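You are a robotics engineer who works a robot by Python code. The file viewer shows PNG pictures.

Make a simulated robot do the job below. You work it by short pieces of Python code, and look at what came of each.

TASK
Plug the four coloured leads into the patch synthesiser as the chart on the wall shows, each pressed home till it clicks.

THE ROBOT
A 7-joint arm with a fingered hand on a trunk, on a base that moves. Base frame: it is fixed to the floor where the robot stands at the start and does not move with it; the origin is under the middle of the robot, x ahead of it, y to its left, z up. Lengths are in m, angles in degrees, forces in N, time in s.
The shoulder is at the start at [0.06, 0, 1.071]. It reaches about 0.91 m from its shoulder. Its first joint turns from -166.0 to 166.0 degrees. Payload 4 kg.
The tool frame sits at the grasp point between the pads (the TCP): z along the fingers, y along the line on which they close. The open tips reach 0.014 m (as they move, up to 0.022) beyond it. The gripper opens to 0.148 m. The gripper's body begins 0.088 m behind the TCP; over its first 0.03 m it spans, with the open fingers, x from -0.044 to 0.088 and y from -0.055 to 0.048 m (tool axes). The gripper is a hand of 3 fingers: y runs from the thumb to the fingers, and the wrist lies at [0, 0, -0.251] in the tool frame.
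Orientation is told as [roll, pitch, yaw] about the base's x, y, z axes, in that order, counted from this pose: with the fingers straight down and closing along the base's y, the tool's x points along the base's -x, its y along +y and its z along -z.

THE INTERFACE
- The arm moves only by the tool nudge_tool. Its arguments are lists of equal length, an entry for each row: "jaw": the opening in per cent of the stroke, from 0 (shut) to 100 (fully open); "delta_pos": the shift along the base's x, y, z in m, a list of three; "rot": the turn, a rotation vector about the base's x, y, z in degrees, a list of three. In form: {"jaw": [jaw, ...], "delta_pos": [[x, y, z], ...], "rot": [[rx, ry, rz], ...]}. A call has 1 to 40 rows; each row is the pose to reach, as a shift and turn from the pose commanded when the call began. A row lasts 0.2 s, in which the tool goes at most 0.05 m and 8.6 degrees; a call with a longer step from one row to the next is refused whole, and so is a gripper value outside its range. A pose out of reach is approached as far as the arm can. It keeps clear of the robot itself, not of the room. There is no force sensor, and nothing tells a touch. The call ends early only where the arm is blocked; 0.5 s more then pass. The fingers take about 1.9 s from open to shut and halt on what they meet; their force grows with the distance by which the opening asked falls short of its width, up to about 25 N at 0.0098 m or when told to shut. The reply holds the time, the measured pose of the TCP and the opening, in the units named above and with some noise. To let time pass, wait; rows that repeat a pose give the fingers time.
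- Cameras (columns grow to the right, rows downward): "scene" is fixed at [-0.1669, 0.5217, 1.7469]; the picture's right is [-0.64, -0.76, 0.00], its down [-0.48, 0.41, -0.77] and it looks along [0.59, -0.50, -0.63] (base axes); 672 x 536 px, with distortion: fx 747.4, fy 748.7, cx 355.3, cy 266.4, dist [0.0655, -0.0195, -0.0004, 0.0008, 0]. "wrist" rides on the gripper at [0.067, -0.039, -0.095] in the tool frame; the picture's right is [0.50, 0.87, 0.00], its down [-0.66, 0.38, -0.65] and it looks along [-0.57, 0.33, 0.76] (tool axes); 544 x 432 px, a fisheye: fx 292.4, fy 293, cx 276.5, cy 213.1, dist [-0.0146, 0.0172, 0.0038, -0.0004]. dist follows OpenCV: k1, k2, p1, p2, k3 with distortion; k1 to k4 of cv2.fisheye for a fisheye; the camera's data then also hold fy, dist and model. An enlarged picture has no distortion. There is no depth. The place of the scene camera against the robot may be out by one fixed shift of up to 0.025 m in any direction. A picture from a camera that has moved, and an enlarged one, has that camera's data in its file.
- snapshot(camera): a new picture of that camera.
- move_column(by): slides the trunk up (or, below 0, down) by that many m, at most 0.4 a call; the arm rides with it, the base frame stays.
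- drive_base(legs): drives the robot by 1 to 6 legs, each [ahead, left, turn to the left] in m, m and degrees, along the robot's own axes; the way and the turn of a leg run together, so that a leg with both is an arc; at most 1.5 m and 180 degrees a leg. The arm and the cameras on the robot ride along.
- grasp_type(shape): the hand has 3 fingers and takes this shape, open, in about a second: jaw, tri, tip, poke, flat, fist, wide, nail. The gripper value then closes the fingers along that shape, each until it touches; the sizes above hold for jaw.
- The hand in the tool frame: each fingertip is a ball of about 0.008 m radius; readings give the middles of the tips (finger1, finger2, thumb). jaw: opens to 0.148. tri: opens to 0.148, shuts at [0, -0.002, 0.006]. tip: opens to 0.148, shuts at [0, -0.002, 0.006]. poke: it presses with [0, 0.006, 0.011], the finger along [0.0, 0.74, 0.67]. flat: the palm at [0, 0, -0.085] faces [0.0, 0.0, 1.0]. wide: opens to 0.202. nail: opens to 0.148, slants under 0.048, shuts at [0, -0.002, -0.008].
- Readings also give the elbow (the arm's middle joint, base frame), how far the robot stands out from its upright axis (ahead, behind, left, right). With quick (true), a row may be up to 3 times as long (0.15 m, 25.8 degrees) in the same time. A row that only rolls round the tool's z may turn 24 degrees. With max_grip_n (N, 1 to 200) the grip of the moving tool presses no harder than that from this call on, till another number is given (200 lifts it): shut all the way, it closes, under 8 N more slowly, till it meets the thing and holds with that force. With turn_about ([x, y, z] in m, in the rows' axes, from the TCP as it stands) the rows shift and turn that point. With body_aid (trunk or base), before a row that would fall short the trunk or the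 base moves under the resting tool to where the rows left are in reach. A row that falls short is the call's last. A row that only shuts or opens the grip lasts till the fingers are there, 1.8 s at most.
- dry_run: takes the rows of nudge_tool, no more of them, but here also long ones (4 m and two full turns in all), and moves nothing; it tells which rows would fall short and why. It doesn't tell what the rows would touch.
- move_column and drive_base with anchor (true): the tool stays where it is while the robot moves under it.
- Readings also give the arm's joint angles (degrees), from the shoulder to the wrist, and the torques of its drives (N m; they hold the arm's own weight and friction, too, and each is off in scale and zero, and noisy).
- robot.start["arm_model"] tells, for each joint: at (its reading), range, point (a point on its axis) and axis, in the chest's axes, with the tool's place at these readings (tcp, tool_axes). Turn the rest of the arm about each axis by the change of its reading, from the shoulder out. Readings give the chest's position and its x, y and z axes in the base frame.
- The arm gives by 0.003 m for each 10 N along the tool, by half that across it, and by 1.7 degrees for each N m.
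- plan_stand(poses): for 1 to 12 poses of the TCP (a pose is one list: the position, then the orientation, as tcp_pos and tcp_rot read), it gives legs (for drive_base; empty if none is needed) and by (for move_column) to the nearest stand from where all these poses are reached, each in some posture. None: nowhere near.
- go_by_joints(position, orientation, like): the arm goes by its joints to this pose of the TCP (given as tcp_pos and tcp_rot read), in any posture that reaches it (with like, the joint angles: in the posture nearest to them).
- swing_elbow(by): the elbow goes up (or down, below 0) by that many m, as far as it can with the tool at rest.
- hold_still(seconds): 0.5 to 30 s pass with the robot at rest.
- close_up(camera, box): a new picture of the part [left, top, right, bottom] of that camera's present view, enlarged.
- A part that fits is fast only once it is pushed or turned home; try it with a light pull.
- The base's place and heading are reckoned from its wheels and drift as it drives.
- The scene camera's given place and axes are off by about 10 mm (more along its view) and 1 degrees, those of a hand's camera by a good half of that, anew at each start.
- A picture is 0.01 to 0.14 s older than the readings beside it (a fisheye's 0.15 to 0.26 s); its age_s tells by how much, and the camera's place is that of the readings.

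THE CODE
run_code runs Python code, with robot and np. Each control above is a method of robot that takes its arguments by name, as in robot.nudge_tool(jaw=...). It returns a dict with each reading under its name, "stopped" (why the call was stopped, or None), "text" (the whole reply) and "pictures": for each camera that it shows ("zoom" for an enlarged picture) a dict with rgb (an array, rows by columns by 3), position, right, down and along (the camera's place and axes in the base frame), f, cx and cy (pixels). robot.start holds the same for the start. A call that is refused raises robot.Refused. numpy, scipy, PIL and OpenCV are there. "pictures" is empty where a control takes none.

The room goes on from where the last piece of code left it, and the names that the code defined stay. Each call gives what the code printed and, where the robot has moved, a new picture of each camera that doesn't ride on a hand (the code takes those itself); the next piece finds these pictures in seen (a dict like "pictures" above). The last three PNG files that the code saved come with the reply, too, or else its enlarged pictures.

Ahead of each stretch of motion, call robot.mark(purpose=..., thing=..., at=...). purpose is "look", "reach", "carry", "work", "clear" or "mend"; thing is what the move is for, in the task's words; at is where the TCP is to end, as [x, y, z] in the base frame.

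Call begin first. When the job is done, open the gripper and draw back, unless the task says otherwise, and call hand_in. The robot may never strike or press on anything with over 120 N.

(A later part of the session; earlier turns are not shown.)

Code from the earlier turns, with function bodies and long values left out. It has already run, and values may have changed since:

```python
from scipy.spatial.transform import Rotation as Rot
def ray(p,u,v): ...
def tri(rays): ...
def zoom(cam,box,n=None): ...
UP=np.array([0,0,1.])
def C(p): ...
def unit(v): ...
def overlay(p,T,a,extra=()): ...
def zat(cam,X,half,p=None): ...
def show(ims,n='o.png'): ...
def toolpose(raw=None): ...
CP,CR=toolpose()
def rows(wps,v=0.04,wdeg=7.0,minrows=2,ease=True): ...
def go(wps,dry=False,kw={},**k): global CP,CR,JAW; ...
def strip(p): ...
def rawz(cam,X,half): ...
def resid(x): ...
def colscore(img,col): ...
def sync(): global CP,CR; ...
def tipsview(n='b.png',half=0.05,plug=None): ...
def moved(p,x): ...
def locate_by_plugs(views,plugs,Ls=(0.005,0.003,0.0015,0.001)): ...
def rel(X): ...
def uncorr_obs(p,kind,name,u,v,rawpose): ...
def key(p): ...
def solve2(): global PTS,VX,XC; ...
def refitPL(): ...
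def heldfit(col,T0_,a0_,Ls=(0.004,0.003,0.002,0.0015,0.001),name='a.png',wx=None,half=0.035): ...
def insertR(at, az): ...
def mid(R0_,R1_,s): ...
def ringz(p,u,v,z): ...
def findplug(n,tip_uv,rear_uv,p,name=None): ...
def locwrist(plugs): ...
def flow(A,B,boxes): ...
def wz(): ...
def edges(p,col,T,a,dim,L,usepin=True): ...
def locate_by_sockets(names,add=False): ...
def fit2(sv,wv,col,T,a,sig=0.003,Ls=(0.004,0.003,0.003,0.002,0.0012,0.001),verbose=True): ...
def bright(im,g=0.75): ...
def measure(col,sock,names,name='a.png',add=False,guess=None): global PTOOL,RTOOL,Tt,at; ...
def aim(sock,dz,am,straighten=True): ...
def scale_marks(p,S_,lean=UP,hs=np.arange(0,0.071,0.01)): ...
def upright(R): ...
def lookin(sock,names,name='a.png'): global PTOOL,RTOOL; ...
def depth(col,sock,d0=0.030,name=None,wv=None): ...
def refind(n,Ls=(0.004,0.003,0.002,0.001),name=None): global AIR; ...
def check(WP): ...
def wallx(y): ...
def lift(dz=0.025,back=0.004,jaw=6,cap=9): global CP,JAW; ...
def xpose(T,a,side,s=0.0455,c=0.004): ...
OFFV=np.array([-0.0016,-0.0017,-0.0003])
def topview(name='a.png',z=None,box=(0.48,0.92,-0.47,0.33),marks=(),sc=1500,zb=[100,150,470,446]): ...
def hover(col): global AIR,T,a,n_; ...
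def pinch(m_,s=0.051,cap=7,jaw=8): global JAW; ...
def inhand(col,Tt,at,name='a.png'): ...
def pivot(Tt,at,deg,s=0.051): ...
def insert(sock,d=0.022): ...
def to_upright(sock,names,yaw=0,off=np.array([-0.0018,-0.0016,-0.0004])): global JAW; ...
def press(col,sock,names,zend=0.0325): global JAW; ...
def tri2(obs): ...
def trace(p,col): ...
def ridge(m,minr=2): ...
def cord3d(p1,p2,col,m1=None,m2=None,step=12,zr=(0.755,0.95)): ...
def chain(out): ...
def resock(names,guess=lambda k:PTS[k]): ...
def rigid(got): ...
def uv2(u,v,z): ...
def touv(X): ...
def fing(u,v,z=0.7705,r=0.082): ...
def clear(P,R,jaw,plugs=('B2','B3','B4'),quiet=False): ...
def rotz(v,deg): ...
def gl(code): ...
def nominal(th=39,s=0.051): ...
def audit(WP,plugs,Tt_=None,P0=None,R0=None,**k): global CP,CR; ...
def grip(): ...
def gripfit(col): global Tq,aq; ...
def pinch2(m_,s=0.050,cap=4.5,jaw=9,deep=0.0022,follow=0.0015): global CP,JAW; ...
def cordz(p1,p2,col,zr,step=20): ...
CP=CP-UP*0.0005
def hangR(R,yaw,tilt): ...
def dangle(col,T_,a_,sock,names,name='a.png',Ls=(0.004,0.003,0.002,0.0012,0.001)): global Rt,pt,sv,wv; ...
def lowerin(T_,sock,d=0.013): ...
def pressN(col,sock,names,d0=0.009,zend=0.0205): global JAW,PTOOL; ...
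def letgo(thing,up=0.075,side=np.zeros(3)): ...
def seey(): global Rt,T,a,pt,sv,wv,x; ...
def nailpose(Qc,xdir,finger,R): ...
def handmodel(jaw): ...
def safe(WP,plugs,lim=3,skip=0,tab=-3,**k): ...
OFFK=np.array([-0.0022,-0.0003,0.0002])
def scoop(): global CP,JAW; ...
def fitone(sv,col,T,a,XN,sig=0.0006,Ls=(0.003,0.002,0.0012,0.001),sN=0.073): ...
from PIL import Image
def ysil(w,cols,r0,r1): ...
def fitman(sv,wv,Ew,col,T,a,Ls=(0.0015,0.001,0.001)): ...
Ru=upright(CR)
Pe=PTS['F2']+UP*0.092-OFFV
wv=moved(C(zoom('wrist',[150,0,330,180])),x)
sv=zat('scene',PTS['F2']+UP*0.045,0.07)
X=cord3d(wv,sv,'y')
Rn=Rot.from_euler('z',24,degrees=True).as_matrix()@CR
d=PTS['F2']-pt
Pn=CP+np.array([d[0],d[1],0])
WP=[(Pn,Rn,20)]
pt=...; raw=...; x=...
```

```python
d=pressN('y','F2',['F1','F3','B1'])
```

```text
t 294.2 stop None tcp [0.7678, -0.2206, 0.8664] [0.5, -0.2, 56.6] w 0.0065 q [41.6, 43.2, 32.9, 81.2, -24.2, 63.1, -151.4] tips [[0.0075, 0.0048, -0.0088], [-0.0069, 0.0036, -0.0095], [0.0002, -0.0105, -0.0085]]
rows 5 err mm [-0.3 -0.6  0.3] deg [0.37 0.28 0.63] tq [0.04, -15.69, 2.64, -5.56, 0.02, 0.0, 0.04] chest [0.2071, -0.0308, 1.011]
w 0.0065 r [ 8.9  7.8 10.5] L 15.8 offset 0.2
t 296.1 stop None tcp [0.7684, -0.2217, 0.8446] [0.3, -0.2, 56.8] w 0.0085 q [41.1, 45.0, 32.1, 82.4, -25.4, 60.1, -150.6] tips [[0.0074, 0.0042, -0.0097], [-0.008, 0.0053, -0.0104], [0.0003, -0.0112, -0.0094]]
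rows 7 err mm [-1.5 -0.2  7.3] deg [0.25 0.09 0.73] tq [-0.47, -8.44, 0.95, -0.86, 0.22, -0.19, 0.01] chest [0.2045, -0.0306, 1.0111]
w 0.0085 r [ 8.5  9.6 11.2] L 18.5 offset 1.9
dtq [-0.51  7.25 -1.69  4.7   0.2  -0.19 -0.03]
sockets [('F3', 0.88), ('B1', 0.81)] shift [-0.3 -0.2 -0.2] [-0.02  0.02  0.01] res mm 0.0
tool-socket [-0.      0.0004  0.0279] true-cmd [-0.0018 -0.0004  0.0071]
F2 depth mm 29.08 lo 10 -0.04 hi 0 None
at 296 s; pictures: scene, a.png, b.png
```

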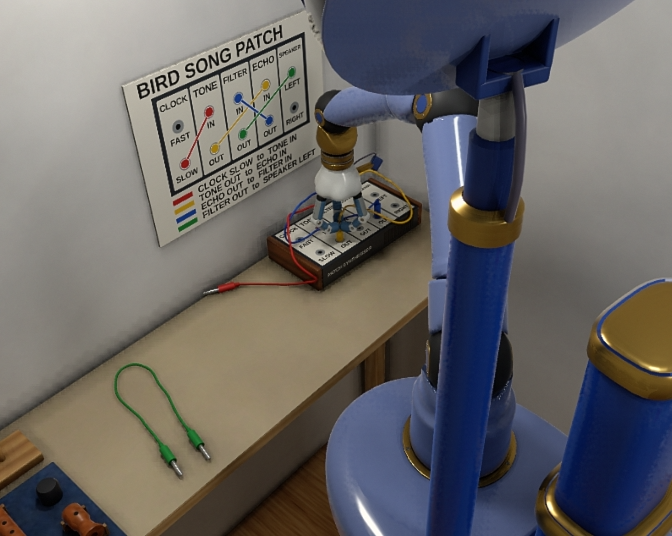

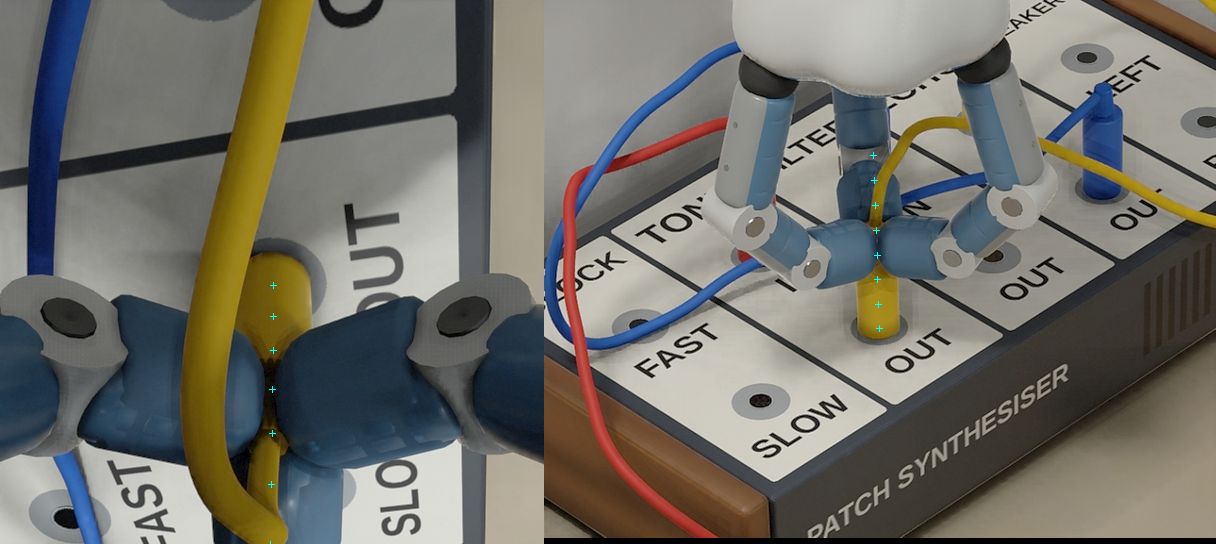

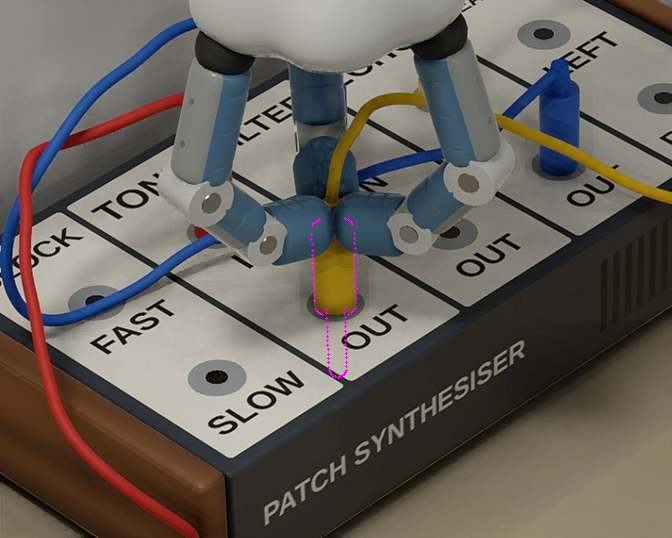

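```python
topview('a.png',box=(0.66,0.92,-0.2,0.1),sc=3000,zb=[180,190,360,334])
sv=zat('scene',np.array([0.81,-0.04,0.77]),0.10);Image.fromarray(bright(sv['rgb'])).save('b.png')
```

```text
at 296 s; pictures: a.png, b.png
```

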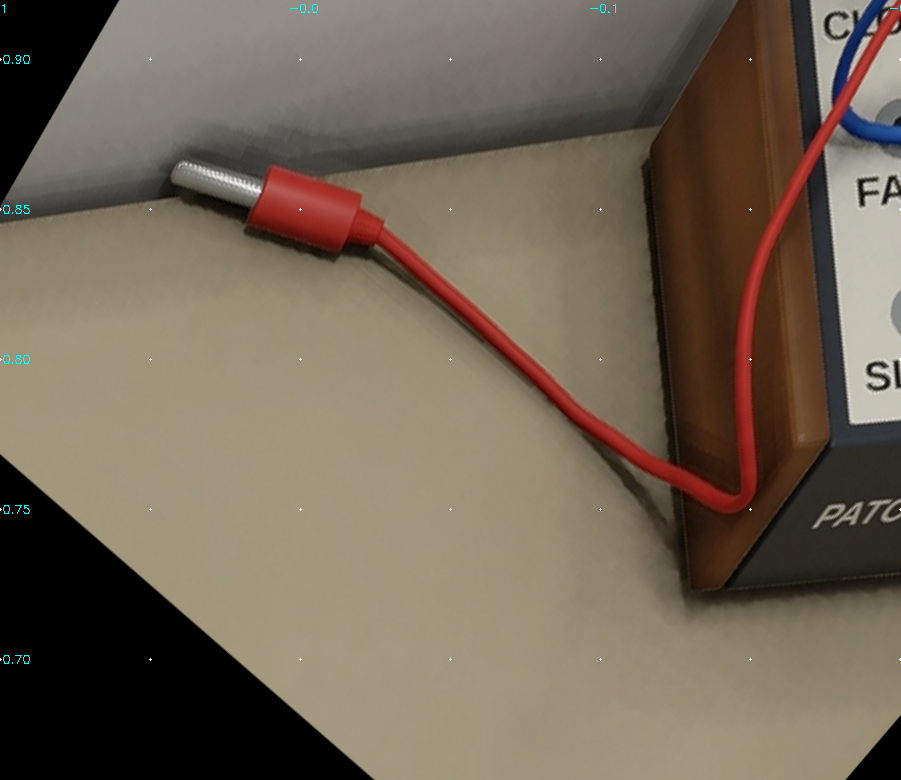

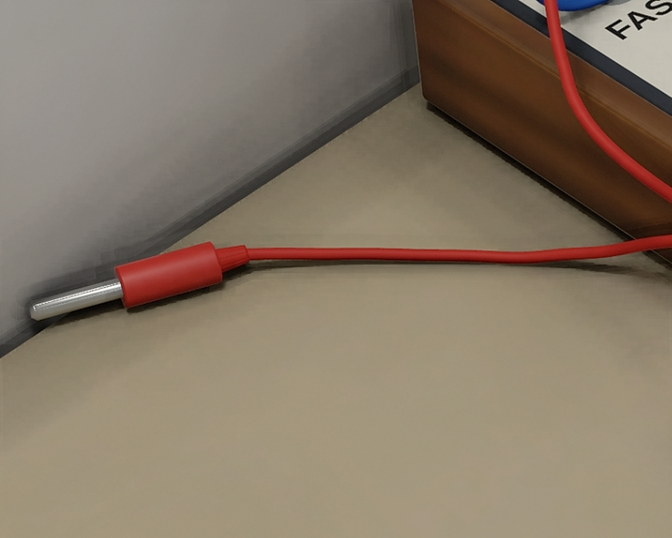

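```python
def Rz(psi):
    return Rot.from_euler('z',psi,degrees=True).as_matrix()@np.diag([-1.,1,-1])
def yawof(R):
    R=upright(R);return np.degrees(np.arctan2(-R[0,1],R[1,1]))
print(yawof(CR))
ALLP=('B2','B3','B4','F4','F2')
Pa=np.array([0.775,-0.065,0.895])
WP=[(CP+UP*0.009,CR,10,0.004),(CP+UP*0.016,CR,20,0.006),(CP+UP*0.065,CR,20,0.028),(np.array([0.772,-0.16,0.925]),Rz(35),18),(Pa,Rz(0),15)]
if safe(WP,('B2','B3','B4','F4')):
    robot.mark(purpose='reach',thing='free red plug (by its cord)',at=[float(k) for k in Pa])
    go(WP)
    try: x,raw=locate_by_sockets(['F1','B1','F3'])
    except Exception as e: x=np.zeros(6);raw=robot.snapshot(camera='wrist')['pictures']['wrist']
    Image.fromarray(raw['rgb']).resize((1088,864)).save('b.png')
    for c_,s_ in [('y','F2'),('r','B2'),('b','B3'),('y','B4'),('b','F4')]: depth(c_,s_)
    sv=zat('scene',PTS['F3']+UP*0.02,0.13);Image.fromarray(bright(sv['rgb'])).save('a.png')
```

```text
55.99999971801497
14 rows {'synth': (22, 'f10', 0), 'wall': (34, 'f21', 13), 'table': (81, 'f11', 0), 'B2': (19, 'th1', 0), 'B3': (12, 'th1', 0), 'B4': (58, 'th1', 0), 'F4': (65, 'cam', 0)} every row is in reach OK
t 299.3 stop None tcp [0.7729, -0.066, 0.895] [0.2, 0.1, 0.7] w 0.023 q [20.3, 34.3, 23.6, 87.6, -14.7, 61.3, -84.0] tips [[0.0174, 0.0104, -0.0081], [-0.0169, 0.01, -0.008], [-0.0006, -0.019, -0.0088]]
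rows 14 err mm [-2.3 -0.4  0.4] deg [0.19 0.15 0.76] tq [0.48, -14.83, 1.9, -5.62, 0.08, -0.03, -0.04] chest [0.2054, -0.0301, 1.0115]
sockets [('F1', 1.0), ('B1', 0.85), ('F3', 1.0)] shift [ 0.  -1.   0.1] [-0.05 -0.01  0.06] res mm 0.02
F2 depth mm 29.11 lo 10 0.01 hi 10 -0.57
B2 depth mm 29.59 lo 2 0.2 hi 10 -0.0
B3 depth mm 29.45 lo 7 0.18 hi 10 -0.35
B4 depth mm 30.67 lo 4 0.03 hi 10 0.42
F4 depth mm 29.44 lo 10 0.0 hi 5 -0.62
at 299 s; pictures: scene, b.png, a.png
```

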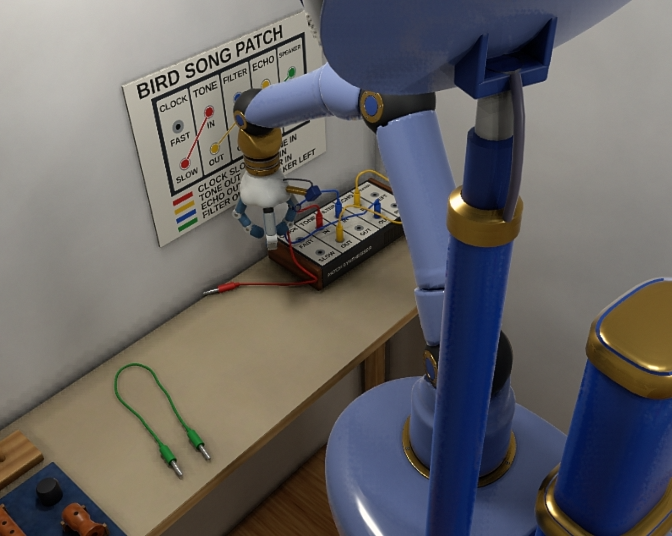

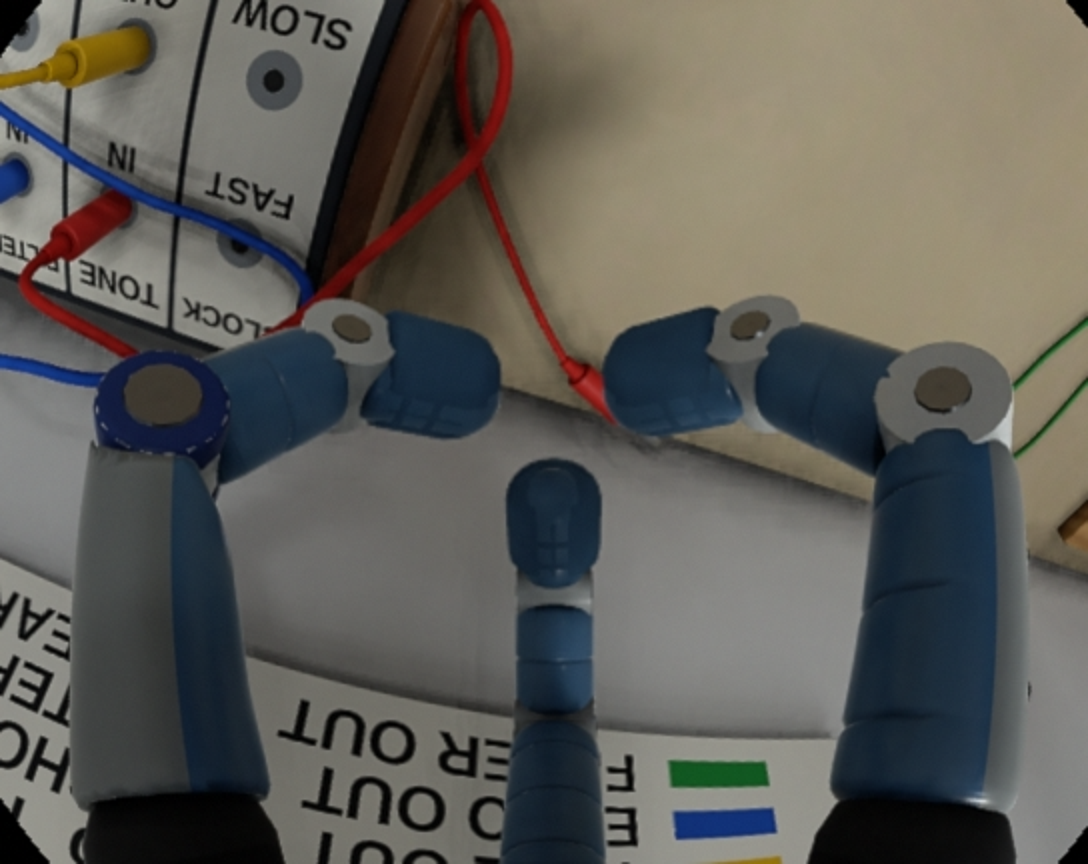

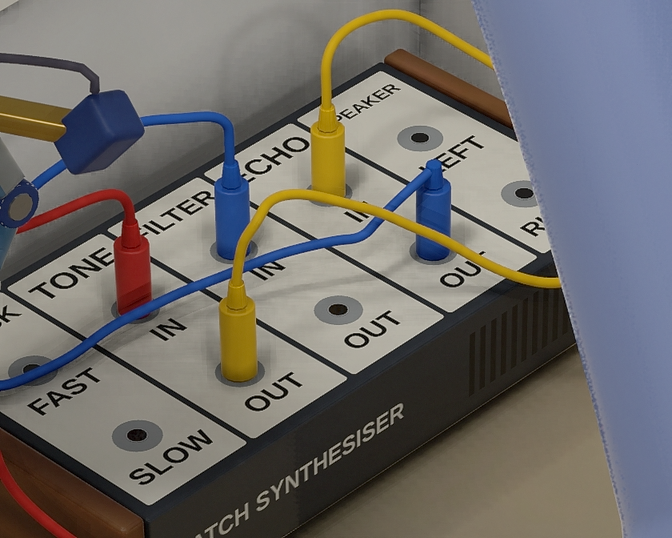

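```python
wv=moved(C(rawz('wrist',np.array([0.805,-0.055,0.766]),0.06)),x);sv=zat('scene',np.array([0.81,-0.05,0.767]),0.06)
show([bright(wv['rgb']),bright(sv['rgb'])],'a.png')
X=cord3d(wv,sv,'r',zr=(0.758,0.785),step=14)
for uv,c in X: print(uv,c)
```

```text
(145, 0) [array([ 0.7612, -0.1094,  0.7694])]
(198, 0) [array([ 0.754 , -0.1004,  0.7788])]
(151, 13) [array([ 0.7628, -0.1075,  0.769 ])]
(196, 14) [array([ 0.7566, -0.0997,  0.7775])]
(154, 27) [array([ 0.7649, -0.106 ,  0.7685])]
(191, 28) [array([ 0.7597, -0.0995,  0.7756])]
(157, 41) [array([ 0.7671, -0.1044,  0.768 ])]
(185, 41) [array([ 0.7628, -0.0996,  0.7735])]
(165, 53) [array([ 0.7683, -0.1021,  0.7681])]
(171, 66) [array([ 0.7698, -0.1   ,  0.7682])]
(165, 80) [array([ 0.7737, -0.1   ,  0.7653])]
(157, 92) [array([ 0.7776, -0.1004,  0.7624])]
(171, 94) [array([ 0.7755, -0.0978,  0.7654])]
(148, 104) [array([ 0.7819, -0.1012,  0.7588])]
(177, 107) [array([ 0.7774, -0.0955,  0.765 ])]
(139, 115) []
(182, 121) [array([ 0.7798, -0.0933,  0.7642])]
(129, 126) []
(187, 135) [array([ 0.7819, -0.0912,  0.7641])]
(118, 136) []
(108, 146) []
(192, 149) [array([ 0.784, -0.089,  0.764])]
(97, 156) []
(196, 163) [array([ 0.7864, -0.0868,  0.764 ])]
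(87, 166) []
(76, 176) []
(201, 177) [array([ 0.7886, -0.0846,  0.7639])]
(66, 186) []
(206, 191) [array([ 0.7909, -0.0822,  0.7638])]
(56, 196) []
(212, 205) [array([ 0.7929, -0.0797,  0.7644])]
(45, 206) []
(34, 215) []
(217, 219) [array([ 0.7954, -0.0772,  0.7641])]
(23, 225) []
(223, 233) [array([ 0.7977, -0.0744,  0.7641])]
(12, 234) []
(0, 242) []
(228, 247) [array([ 0.8001, -0.072 ,  0.7641])]
(234, 260) [array([ 0.8022, -0.0693,  0.7641])]
(239, 274) [array([ 0.8048, -0.0666,  0.764 ])]
(245, 287) [array([ 0.8067, -0.064 ,  0.7647])]
(250, 301) [array([ 0.8095, -0.0612,  0.7645])]
(256, 314) [array([ 0.8117, -0.0583,  0.7647])]
(262, 328) [array([ 0.8142, -0.0553,  0.7648])]
(268, 341) [array([ 0.8166, -0.0523,  0.7649])]
(274, 354) [array([ 0.819 , -0.0493,  0.765 ])]
(280, 367) [array([ 0.8214, -0.0462,  0.7652])]
(286, 380) [array([ 0.8238, -0.0431,  0.7654])]
(293, 393) [array([ 0.8262, -0.0397,  0.7658])]
(299, 406) [array([ 0.8286, -0.0366,  0.7661])]
(306, 419) [array([ 0.8309, -0.0331,  0.7665])]
(314, 432) [array([ 0.8329, -0.0295,  0.7673])]
(321, 445) [array([ 0.8356, -0.0258,  0.7672])]
(330, 457) [array([ 0.8373, -0.0219,  0.7679])]
(340, 468) [array([ 0.8387, -0.018 ,  0.7688])]
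(365, 470) [array([ 0.832 , -0.0144,  0.7753])]
(351, 478) [array([ 0.8399, -0.0137,  0.7688])]
(362, 488) [array([ 0.8409, -0.0095,  0.7696])]
(373, 497) [array([ 0.8421, -0.0052,  0.7692])]
(375, 511) [array([ 0.8485, -0.0002,  0.7653])]
(381, 524) [array([0.8536, 0.0053, 0.7624])]
(389, 536) [array([0.8549, 0.0088, 0.7644])]
at 299 s; pictures: a.png
```

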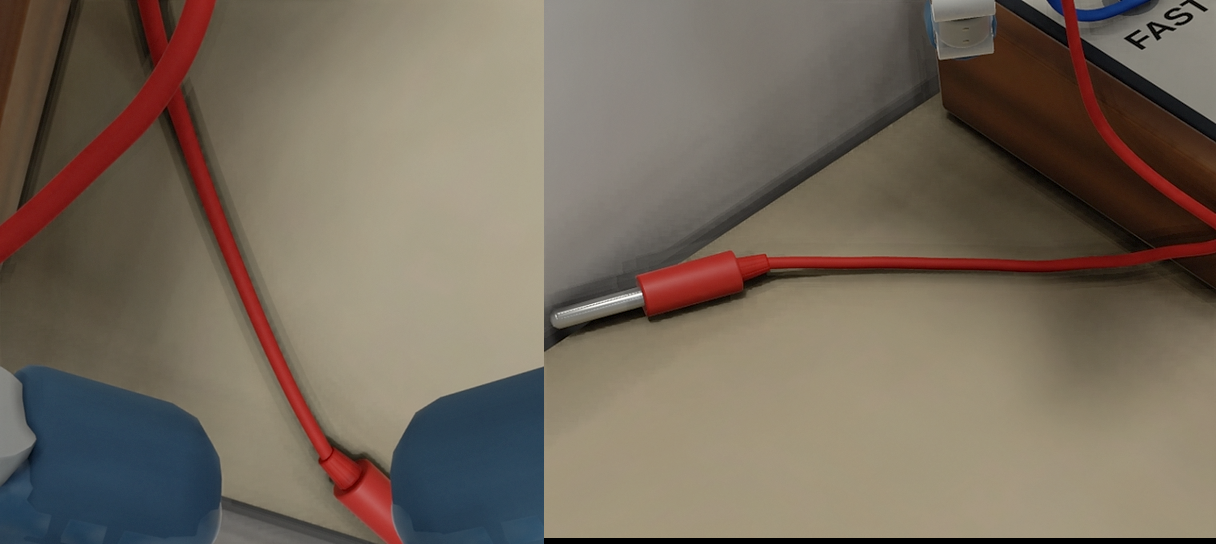

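```python
Qc=np.array([0.8220,-0.0455,0.7652]);xd=rotz(np.array([1.,0,0]),-44)
Pn_,Rn_=nailpose(Qc,xd,'f2',CR);Pg=Pn_-OFFK;print(Pn_,yawof(Rn_),OFFK)
clear(Pn_,Rn_,14,ALLP)
WP=[(np.array([0.785,-0.045,0.865]),Rz(-42),14),(np.array([0.808,-0.041,0.81]),mid(Rz(-42),Rn_,0.95),14),(Pg+UP*0.02,Rn_,14,0.025),(Pg+UP*0.007,Rn_,14,0.012)]
if safe(WP,ALLP,tab=-9):
    robot.mark(purpose='reach',thing='free red plug (by its cord)',at=[float(k) for k in Pg])
    go(WP)
    pt,Rt=toolpose();print(pt-Pn_)
    wv=C(zoom('wrist',[190,100,360,270]));sv=zat('scene',Qc+UP*0.01,0.04)
    show([bright(wv['rgb']),bright(sv['rgb'])],'a.png')
    w=robot.snapshot(camera='wrist')['pictures']['wrist'];Image.fromarray(bright(w['rgb'])).resize((1088,864)).save('b.png')
```

```text
code13:13: RuntimeWarning: invalid value encountered in divide
  def unit(v): v=np.array(v,float);return v/np.linalg.norm(v)
turn -74.0
[ 0.8191 -0.0427  0.7598] nan [-0.0022 -0.0003  0.0002]
Traceback (most recent call last):
  File "code194", line 3, in <module>
    clear(Pn_,Rn_,14,ALLP)
    ~~~~~^^^^^^^^^^^^^^^^^
  File "code129", line 22, in clear
    out={k:(round(float(v.min())*1e3),nm[v.argmin()]) for k,v in D.items()}
            ~~~~~^^^^^^^^^^^^^^^^^^^^
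ValueError: cannot convert float NaN to integer
at 299 s; pictures: none, as the robot has not moved
```

```python
def upright(R):
    z=R[:,2];ax=np.cross(z,-UP)
    if np.linalg.norm(ax)<1e-9: return R
    return Rot.from_rotvec(unit(ax)*np.arccos(np.clip(z@-UP,-1,1))).as_matrix()@R
Pn_,Rn_=nailpose(Qc,xd,'f2',CR);Pg=Pn_-OFFK;print(Pn_,yawof(Rn_),OFFK)
clear(Pn_,Rn_,14,ALLP)
WP=[(np.array([0.785,-0.045,0.865]),Rz(-42),14),(np.array([0.808,-0.041,0.81]),mid(Rz(-42),Rn_,0.95),14),(Pg+UP*0.02,Rn_,14,0.025),(Pg+UP*0.007,Rn_,14,0.012)]
if safe(WP,ALLP,tab=-9):
    robot.mark(purpose='reach',thing='free red plug (by its cord)',at=[float(k) for k in Pg])
    go(WP)
    pt,Rt=toolpose();print(pt-Pn_)
    wv=C(zoom('wrist',[190,100,360,270]));sv=zat('scene',Qc+UP*0.01,0.04)
    show([bright(wv['rgb']),bright(sv['rgb'])],'a.png')
    w=robot.snapshot(camera='wrist')['pictures']['wrist'];Image.fromarray(bright(w['rgb'])).resize((1088,864)).save('b.png')
```

```text
turn -74.0
[ 0.8191 -0.0427  0.7598] -74.00072778082739 [-0.0022 -0.0003  0.0002]
{'synth': (22, 'f21'), 'wall': (4, 'f21'), 'table': (2, 'f11'), 'B2': (120, 'f21'), 'B3': (172, 'f21'), 'B4': (224, 'f21'), 'F4': (238, 'body95'), 'F2': (136, 'body95')}
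13 rows {'synth': (21, 'f21', 11), 'wall': (4, 'f21', 10), 'table': (9, 'f11', 12), 'B2': (113, 'th1', 0), 'B3': (157, 'th1', 0), 'B4': (206, 'th1', 0), 'F4': (202, 'th1', 0), 'F2': (106, 'th1', 0)} every row is in reach OK
t 302.5 stop None tcp [0.82, -0.0437, 0.7667] [0.2, 0.1, -73.7] w 0.021 q [4.5, 50.6, 5.1, 79.6, -5.0, 49.9, -14.6] tips [[0.0155, 0.009, -0.0091], [-0.0158, 0.009, -0.0082], [0.0008, -0.0182, -0.0081]]
rows 13 err mm [-1.4 -0.5 -1. ] deg [ 0.1  -0.06  0.44] tq [0.06, -17.71, 0.32, -5.55, 0.03, 0.06, 0.04] chest [0.2054, -0.0301, 1.0115]
[ 0.0008 -0.0002  0.0058]
at 303 s; pictures: scene, a.png, b.png
```

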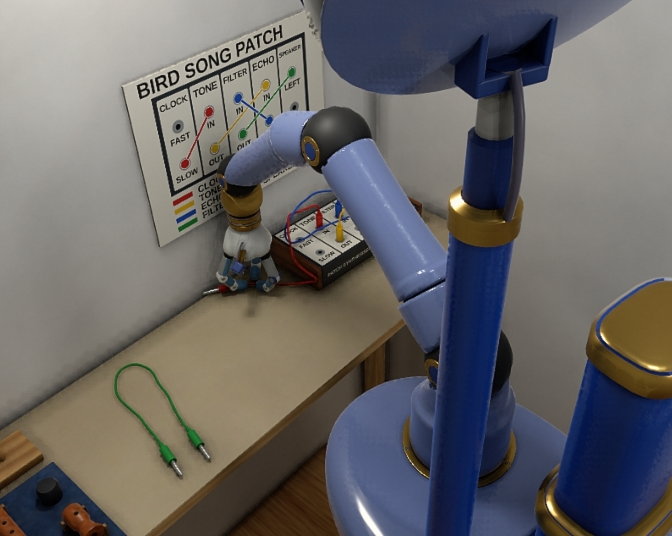

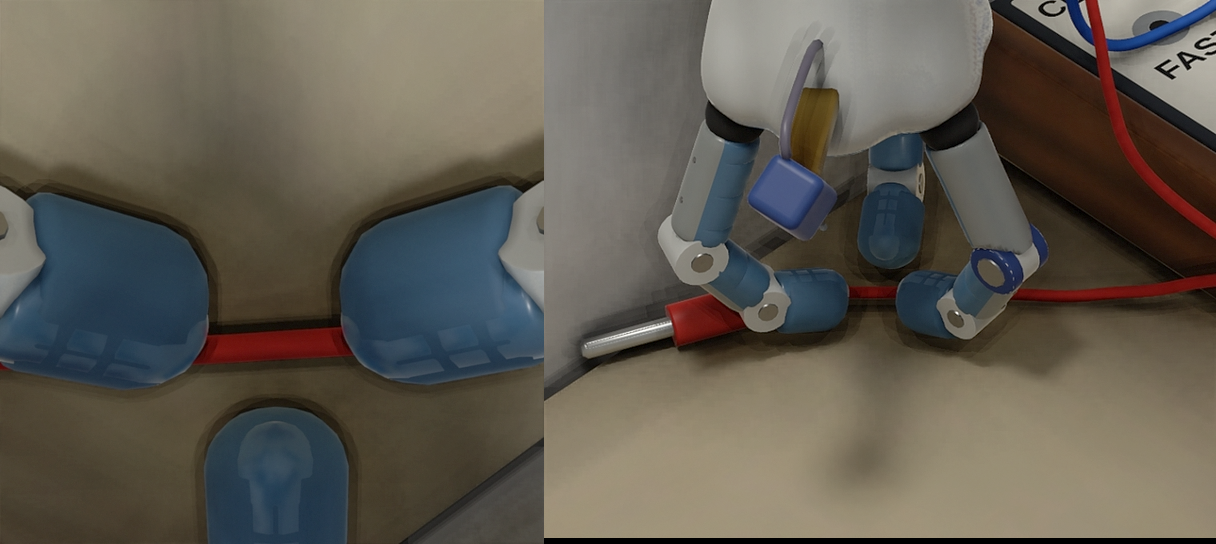

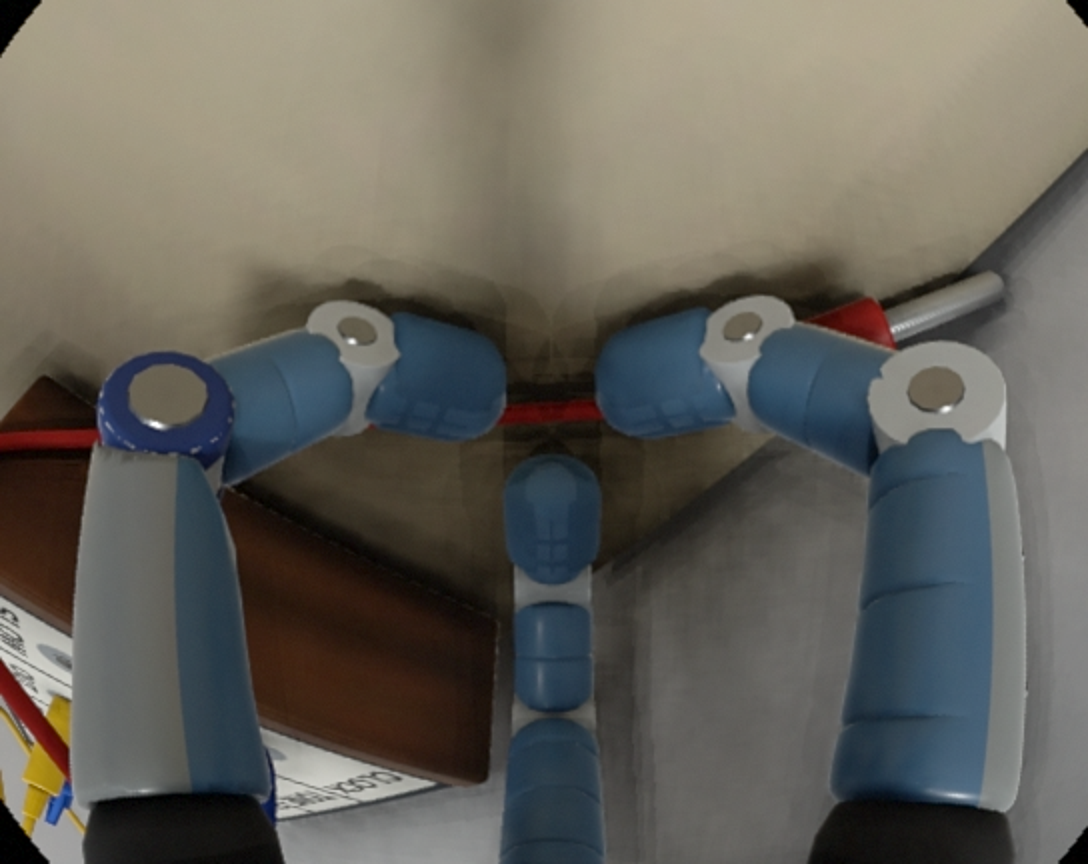

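```python
robot.mark(purpose='reach',thing='free red plug (by its cord)',at=[float(k) for k in Pg])
go([(Pg-UP*0.0012+np.array([-0.0007,0.0002,0]),CR,14)],v=0.004);scoop()
wv=C(zoom('wrist',[190,100,360,270]));sv=zat('scene',Qc+UP*0.01,0.04)
show([bright(wv['rgb']),bright(sv['rgb'])],'a.png')
```

```text
t 303.4 stop None tcp [0.8192, -0.0432, 0.7595] [0.2, 0.0, -73.7] w 0.0211 q [4.4, 51.2, 5.0, 79.7, -5.0, 49.1, -14.5] tips [[0.0155, 0.009, -0.0091], [-0.0158, 0.009, -0.0082], [0.0008, -0.0182, -0.0081]]
rows 3 err mm [-0.2 -0.1  0.6] deg [ 0.1  -0.13  0.51] tq [0.23, -15.83, 0.21, -4.76, 0.03, 0.07, 0.01] chest [0.2052, -0.03, 1.0116]
t 304.3 stop None tcp [0.8195, -0.0433, 0.7597] [0.2, 0.0, -73.7] w 0.0051 q [4.4, 51.2, 5.0, 79.7, -5.0, 49.1, -14.5] tips [[0.0096, 0.0045, -0.008], [-0.0095, 0.0062, -0.0078], [0.0, -0.0104, -0.0082]]
w 0.0051 r [10.6 11.3 10.4] L 19.1 offset 0.3
at 305 s; pictures: scene, a.png
```

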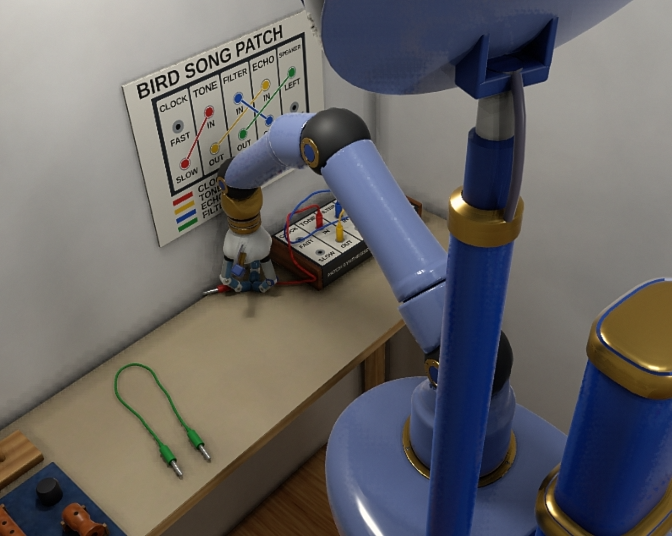

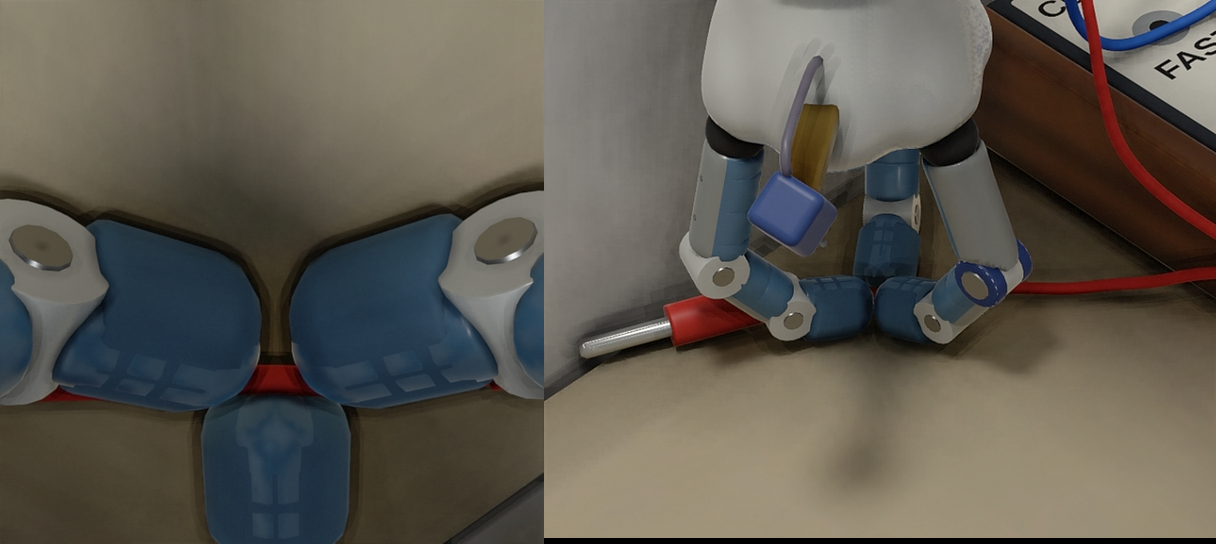

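```python
robot.mark(purpose='carry',thing='red plug to CLOCK SLOW',at=[float(k) for k in CP+UP*0.02])
go([(CP+UP*0.004,CR,1,0.002),(CP+UP*0.016+np.array([-0.002,0,0]),CR,1,0.006)],ease=False);grip()
wv=C(zoom('wrist',[190,100,360,270]));sv=zat('scene',Qc+UP*0.01,0.04)
show([bright(wv['rgb']),bright(sv['rgb'])],'a.png')
```

```text
t 305.9 stop None tcp [0.8178, -0.0429, 0.7739] [0.2, 0.0, -73.7] w 0.0 q [4.5, 49.5, 5.1, 80.3, -4.9, 50.2, -14.5] tips [[0.0067, 0.0045, -0.0067], [-0.0084, 0.0053, -0.0073], [0.0001, -0.0074, -0.0069]]
rows 5 err mm [-1.1  1.   0.3] deg [ 0.26 -0.05  0.42] tq [0.03, -16.78, 0.28, -5.79, 0.01, 0.11, 0.06] chest [0.2053, -0.03, 1.0115]
w 0.0000 r [8.1 9.9 7.4] L 15.3 offset 0.6
at 306 s; pictures: scene, a.png
```

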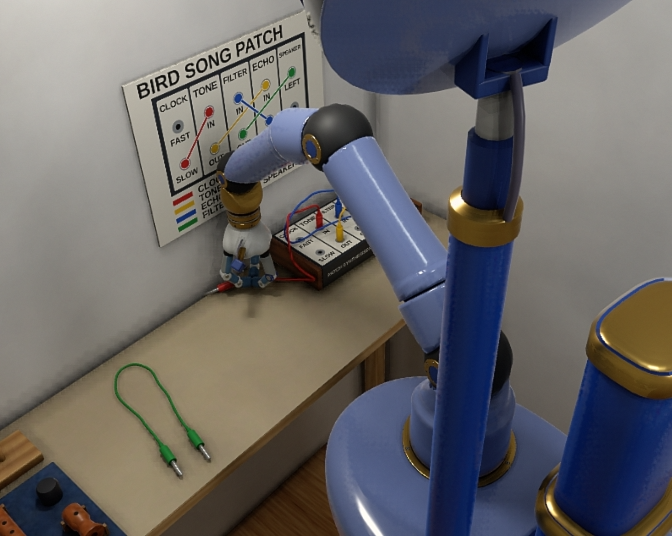

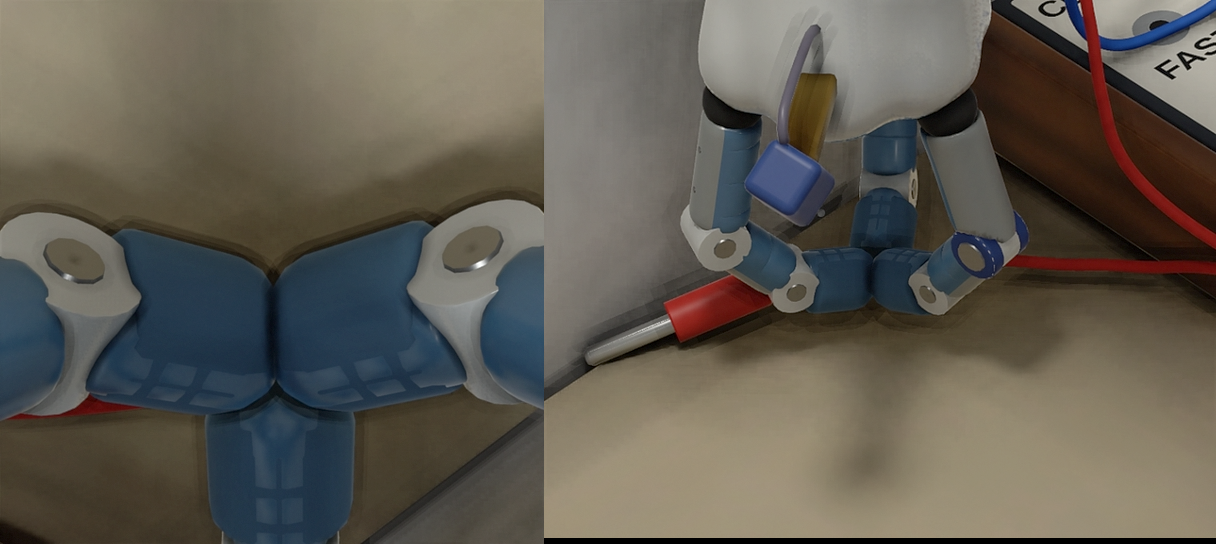

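```python
WP=[(CP+np.array([-0.008,0.002,0.022]),CR,1,0.010),(np.array([0.765,-0.05,0.87]),Rz(-55),1,0.02),(np.array([0.745,-0.075,0.905]),Rz(-30),1,0.02)]
if safe(WP,ALLP,tab=-9):
    robot.mark(purpose='carry',thing='red plug to CLOCK SLOW',at=[float(k) for k in WP[-1][0]])
    go(WP);grip()
    w=robot.snapshot(camera='wrist')['pictures']['wrist'];Image.fromarray(bright(w['rgb'])).resize((1088,864)).save('b.png')
    sv=zat('scene',CP-UP*0.03,0.12);Image.fromarray(bright(sv['rgb'])).save('a.png')
```

```text
11 rows {'synth': (25, 'f21', 0), 'wall': (9, 'f21', 0), 'table': (19, 'f11', 0), 'B2': (121, 'f21', 0), 'B3': (173, 'f21', 0), 'B4': (226, 'f21', 0), 'F4': (212, 'th1', 10), 'F2': (121, 'th1', 10)} every row is in reach OK
t 308.6 stop None tcp [0.7446, -0.0752, 0.9046] [0.5, -0.2, -29.7] w 0.0 q [17.7, 27.7, 16.3, 94.9, -8.5, 58.4, -59.0] tips [[0.0067, 0.0045, -0.0067], [-0.0084, 0.0053, -0.0073], [0.0001, -0.0074, -0.0069]]
rows 11 err mm [-1.7 -0.5  0.4] deg [ 0.35 -0.23  0.19] tq [-0.18, -12.95, 0.64, -6.14, 0.03, 0.13, 0.04] chest [0.2053, -0.0301, 1.0115]
w 0.0000 r [8.1 9.9 7.4] L 15.3 offset 0.6
at 309 s; pictures: scene, b.png, a.png
```

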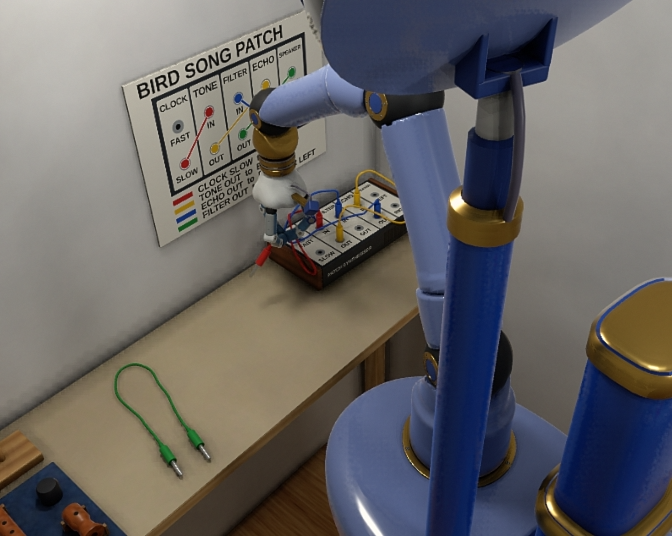

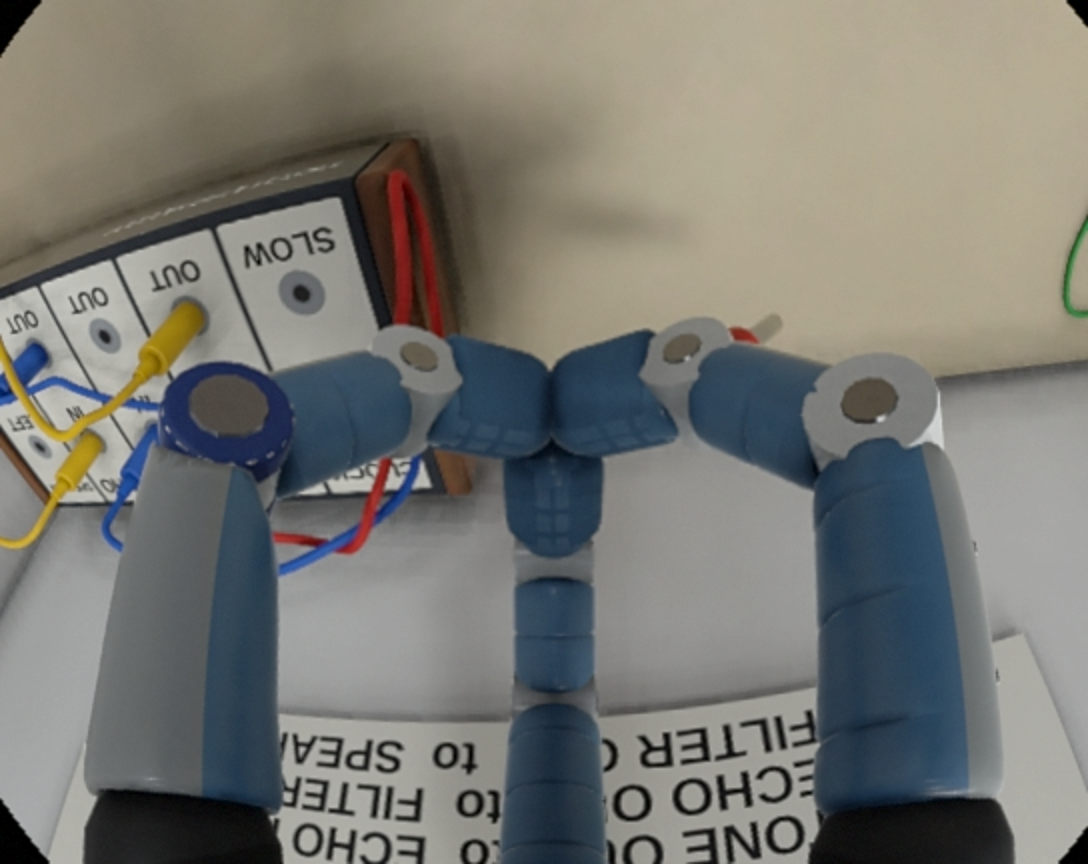

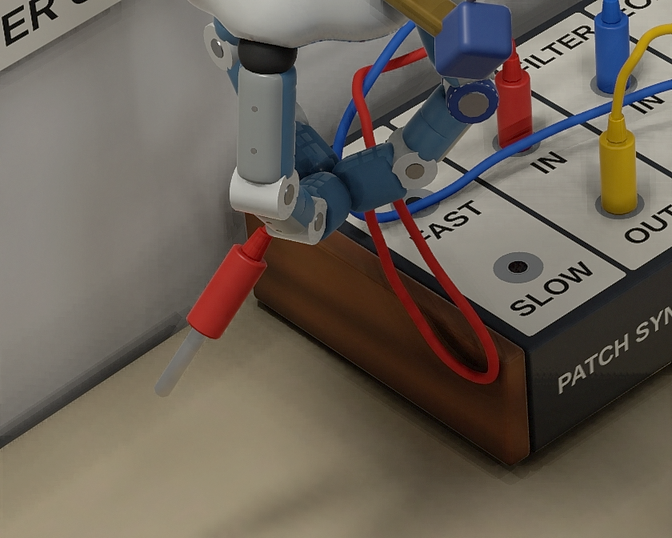

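```python
x,raw=locate_by_sockets(['F1','F3','B5']);pt,Rt=toolpose(moved(raw,x));wf=moved(C(raw),x)
Tt,e=tri([ray(wf,389,159),ray(sv,160,395)]);print(Tt,e)
o,d=ray(sv,266,230);s=np.linspace(1.2,1.6,4001);Xs=o+s[:,None]*d;dd=np.linalg.norm(Xs-Tt,axis=1);i=np.where(np.diff(np.sign(dd-0.073))!=0)[0];print(Xs[i],pt)
Nn=Xs[i][np.argmin(np.linalg.norm(Xs[i]-pt,axis=1))];a0=unit(Tt-Nn);AIR=True
sv=zat('scene',Tt-a0*0.035,0.04);wv=moved(C(zoom('wrist',[330,130,420,220])),x)
T_,a_,sh=fit2(sv,wv,'r',Tt,a0,sig=0.0003,Ls=(0.002,0.0015,0.001))
print('az',np.degrees(np.arctan2(a_[1],a_[0])),'from vertical',np.degrees(np.arccos(-a_[2])),'relief end in tool',Rt.T@(T_-a_*0.073-pt),(T_-a_*0.073-pt),'tip',T_-pt)
show([bright(overlay(wv,T_,a_,[])),bright(overlay(sv,T_,a_,[]))],'a.png')
```

```text
sockets [('F1', 1.0), ('F3', 1.0), ('B5', 0.99)] shift [-0.3  0.2 -0.3] [-0.08 -0.06  0.11] res mm 0.03
[ 0.7577 -0.0052  0.8466] [np.float64(0.00010541501076335147), np.float64(0.00010541501076336585)]
[[ 0.7472 -0.0494  0.9037]
 [ 0.7791 -0.069   0.8748]] [ 0.7431 -0.0753  0.9052]
r T [ 0.7591 -0.0052  0.8461] a [ 0.1121  0.6534 -0.7487] shift [-0.2 -0.1 -0.2] n [[28, 19, 26, 11], [0, 4, 19, 11]] med 0.26
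az 80.26903398331112 from vertical 41.524381209968936 relief end in tool [0.0043 0.0233 0.0047] [ 0.0078  0.0224 -0.0045] tip [ 0.016   0.0701 -0.0592]
at 309 s; pictures: a.png
```

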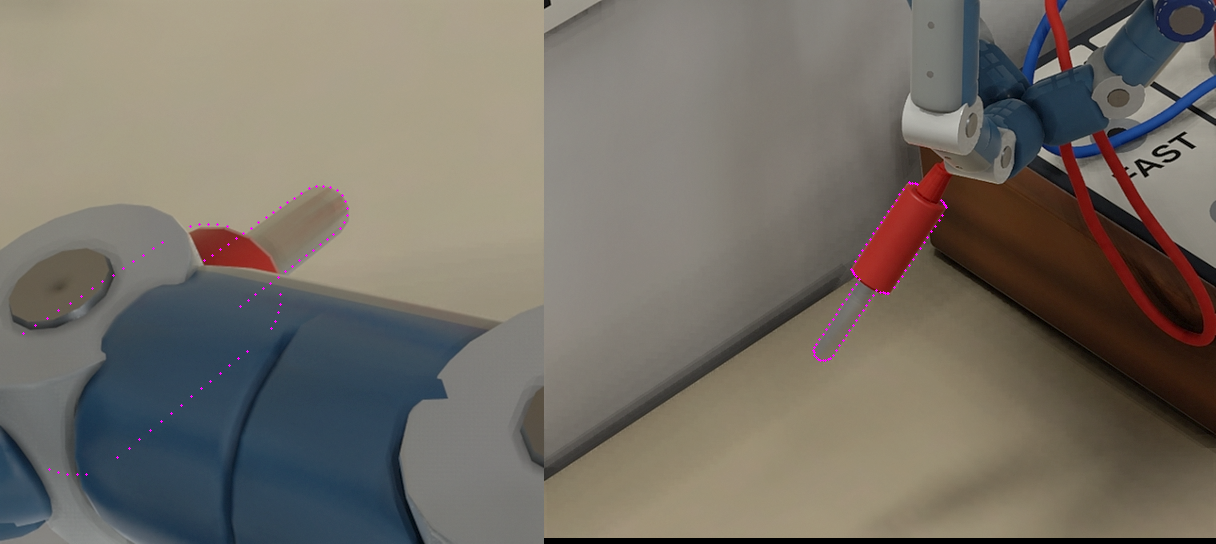

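```python
def tiltR(psi,az,tilt):
    c=rotz(np.array([1.,0,0]),az);return Rot.from_rotvec(np.cross(UP,c)*np.radians(tilt)).as_matrix()@Rz(psi)
def tdir(rel,off):  # direction in tool frame: rel = azimuth from yaw (deg), off = angle from tool z
    return Rz(0).T@(rotz(np.array([1.,0,0]),rel)*np.sin(np.radians(off))-UP*np.cos(np.radians(off)))
Nt=np.array([0.0055,0.0235,0.002]);at_=tdir(119,60);Tt_=Nt+0.073*at_
Rf=tiltR(55,55+133,50);Pf=PTS['F1']+UP*0.024-Rf@Tt_-OFFV
print(Pf,Rf@at_)
WP=[(np.array([0.752,-0.10,0.935]),tiltR(10,143,18),1),(Pf+UP*0.012+np.array([-0.006,0.012,0]),tiltR(45,178,43),1),(Pf,Rf,1)]
audit(WP,ALLP,Tt_=Tt_,wdeg=6)
print(robot.dry_run(**rows(WP,wdeg=6))['text'])
```

```text
[ 0.7905 -0.1894  0.9283] [-0.1847  0.1856 -0.9651]
1 tcp [ 0.745 -0.076  0.912] tip uvz [-0.001  0.177  0.87 ]
3 tcp [ 0.747 -0.082  0.923] tip uvz [-0.015  0.167  0.874]
5 tcp [ 0.749 -0.091  0.931] tip uvz [-0.027  0.15   0.875]
7 tcp [ 0.753 -0.102  0.936] tip uvz [-0.034  0.129  0.872]
9 tcp [ 0.761 -0.124  0.938] tip uvz [-0.031  0.097  0.867]
11 tcp [ 0.773 -0.151  0.94 ] tip uvz [-0.021  0.058  0.862]
13 tcp [ 0.783 -0.175  0.94 ] tip uvz [-0.01   0.023  0.857]
15 tcp [ 0.789 -0.187  0.932] tip uvz [-0.     0.005  0.845]
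17 rows {'synth': (82, 'f11', 16), 'wall': (64, 'f21', 0), 'table': (139, 'f11', 16), 'B2': (69, 'f10', 16), 'B3': (94, 'f10', 16), 'B4': (135, 'f10', 16), 'F4': (117, 'f11', 16), 'F2': (44, 'f11', 16)}
every row is in reach
fingertips at the last pose, as now bent (base frame): [[0.78, -0.194, 0.927], [0.784, -0.181, 0.935], [0.789, -0.196, 0.938]]
at 309 s; pictures: scene
```

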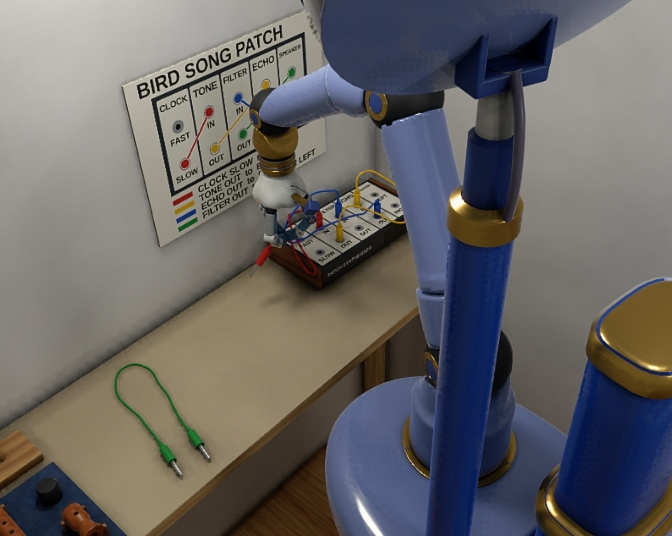

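```python
robot.mark(purpose='carry',thing='red plug to CLOCK SLOW',at=[float(k) for k in Pf])
go(WP,wdeg=6);grip()
w=robot.snapshot(camera='wrist')['pictures']['wrist'];Image.fromarray(bright(w['rgb'])).resize((1088,864)).save('b.png')
sv=zat('scene',PTS['F1']+UP*0.05,0.10);Image.fromarray(bright(sv['rgb'])).save('a.png')
```

```text
t 312.4 stop None tcp [0.7895, -0.1909, 0.928] [-41.1, -31.3, 67.4] w 0.0 q [80.1, 35.3, 63.0, 120.5, -24.4, 0.4, -155.1] tips [[0.0068, 0.0046, -0.0077], [-0.0084, 0.0053, -0.0073], [0.0001, -0.0074, -0.0069]]
rows 17 err mm [-0.6 -1.3 -0.8] deg [-0.22  0.19  0.26] tq [0.45, -9.64, 4.33, -5.0, -0.05, -0.93, 0.0] chest [0.2053, -0.0302, 1.0116]
w 0.0000 r [8.2 9.9 7.4] L 15.3 offset 0.5
at 313 s; pictures: scene, b.png, a.png
```

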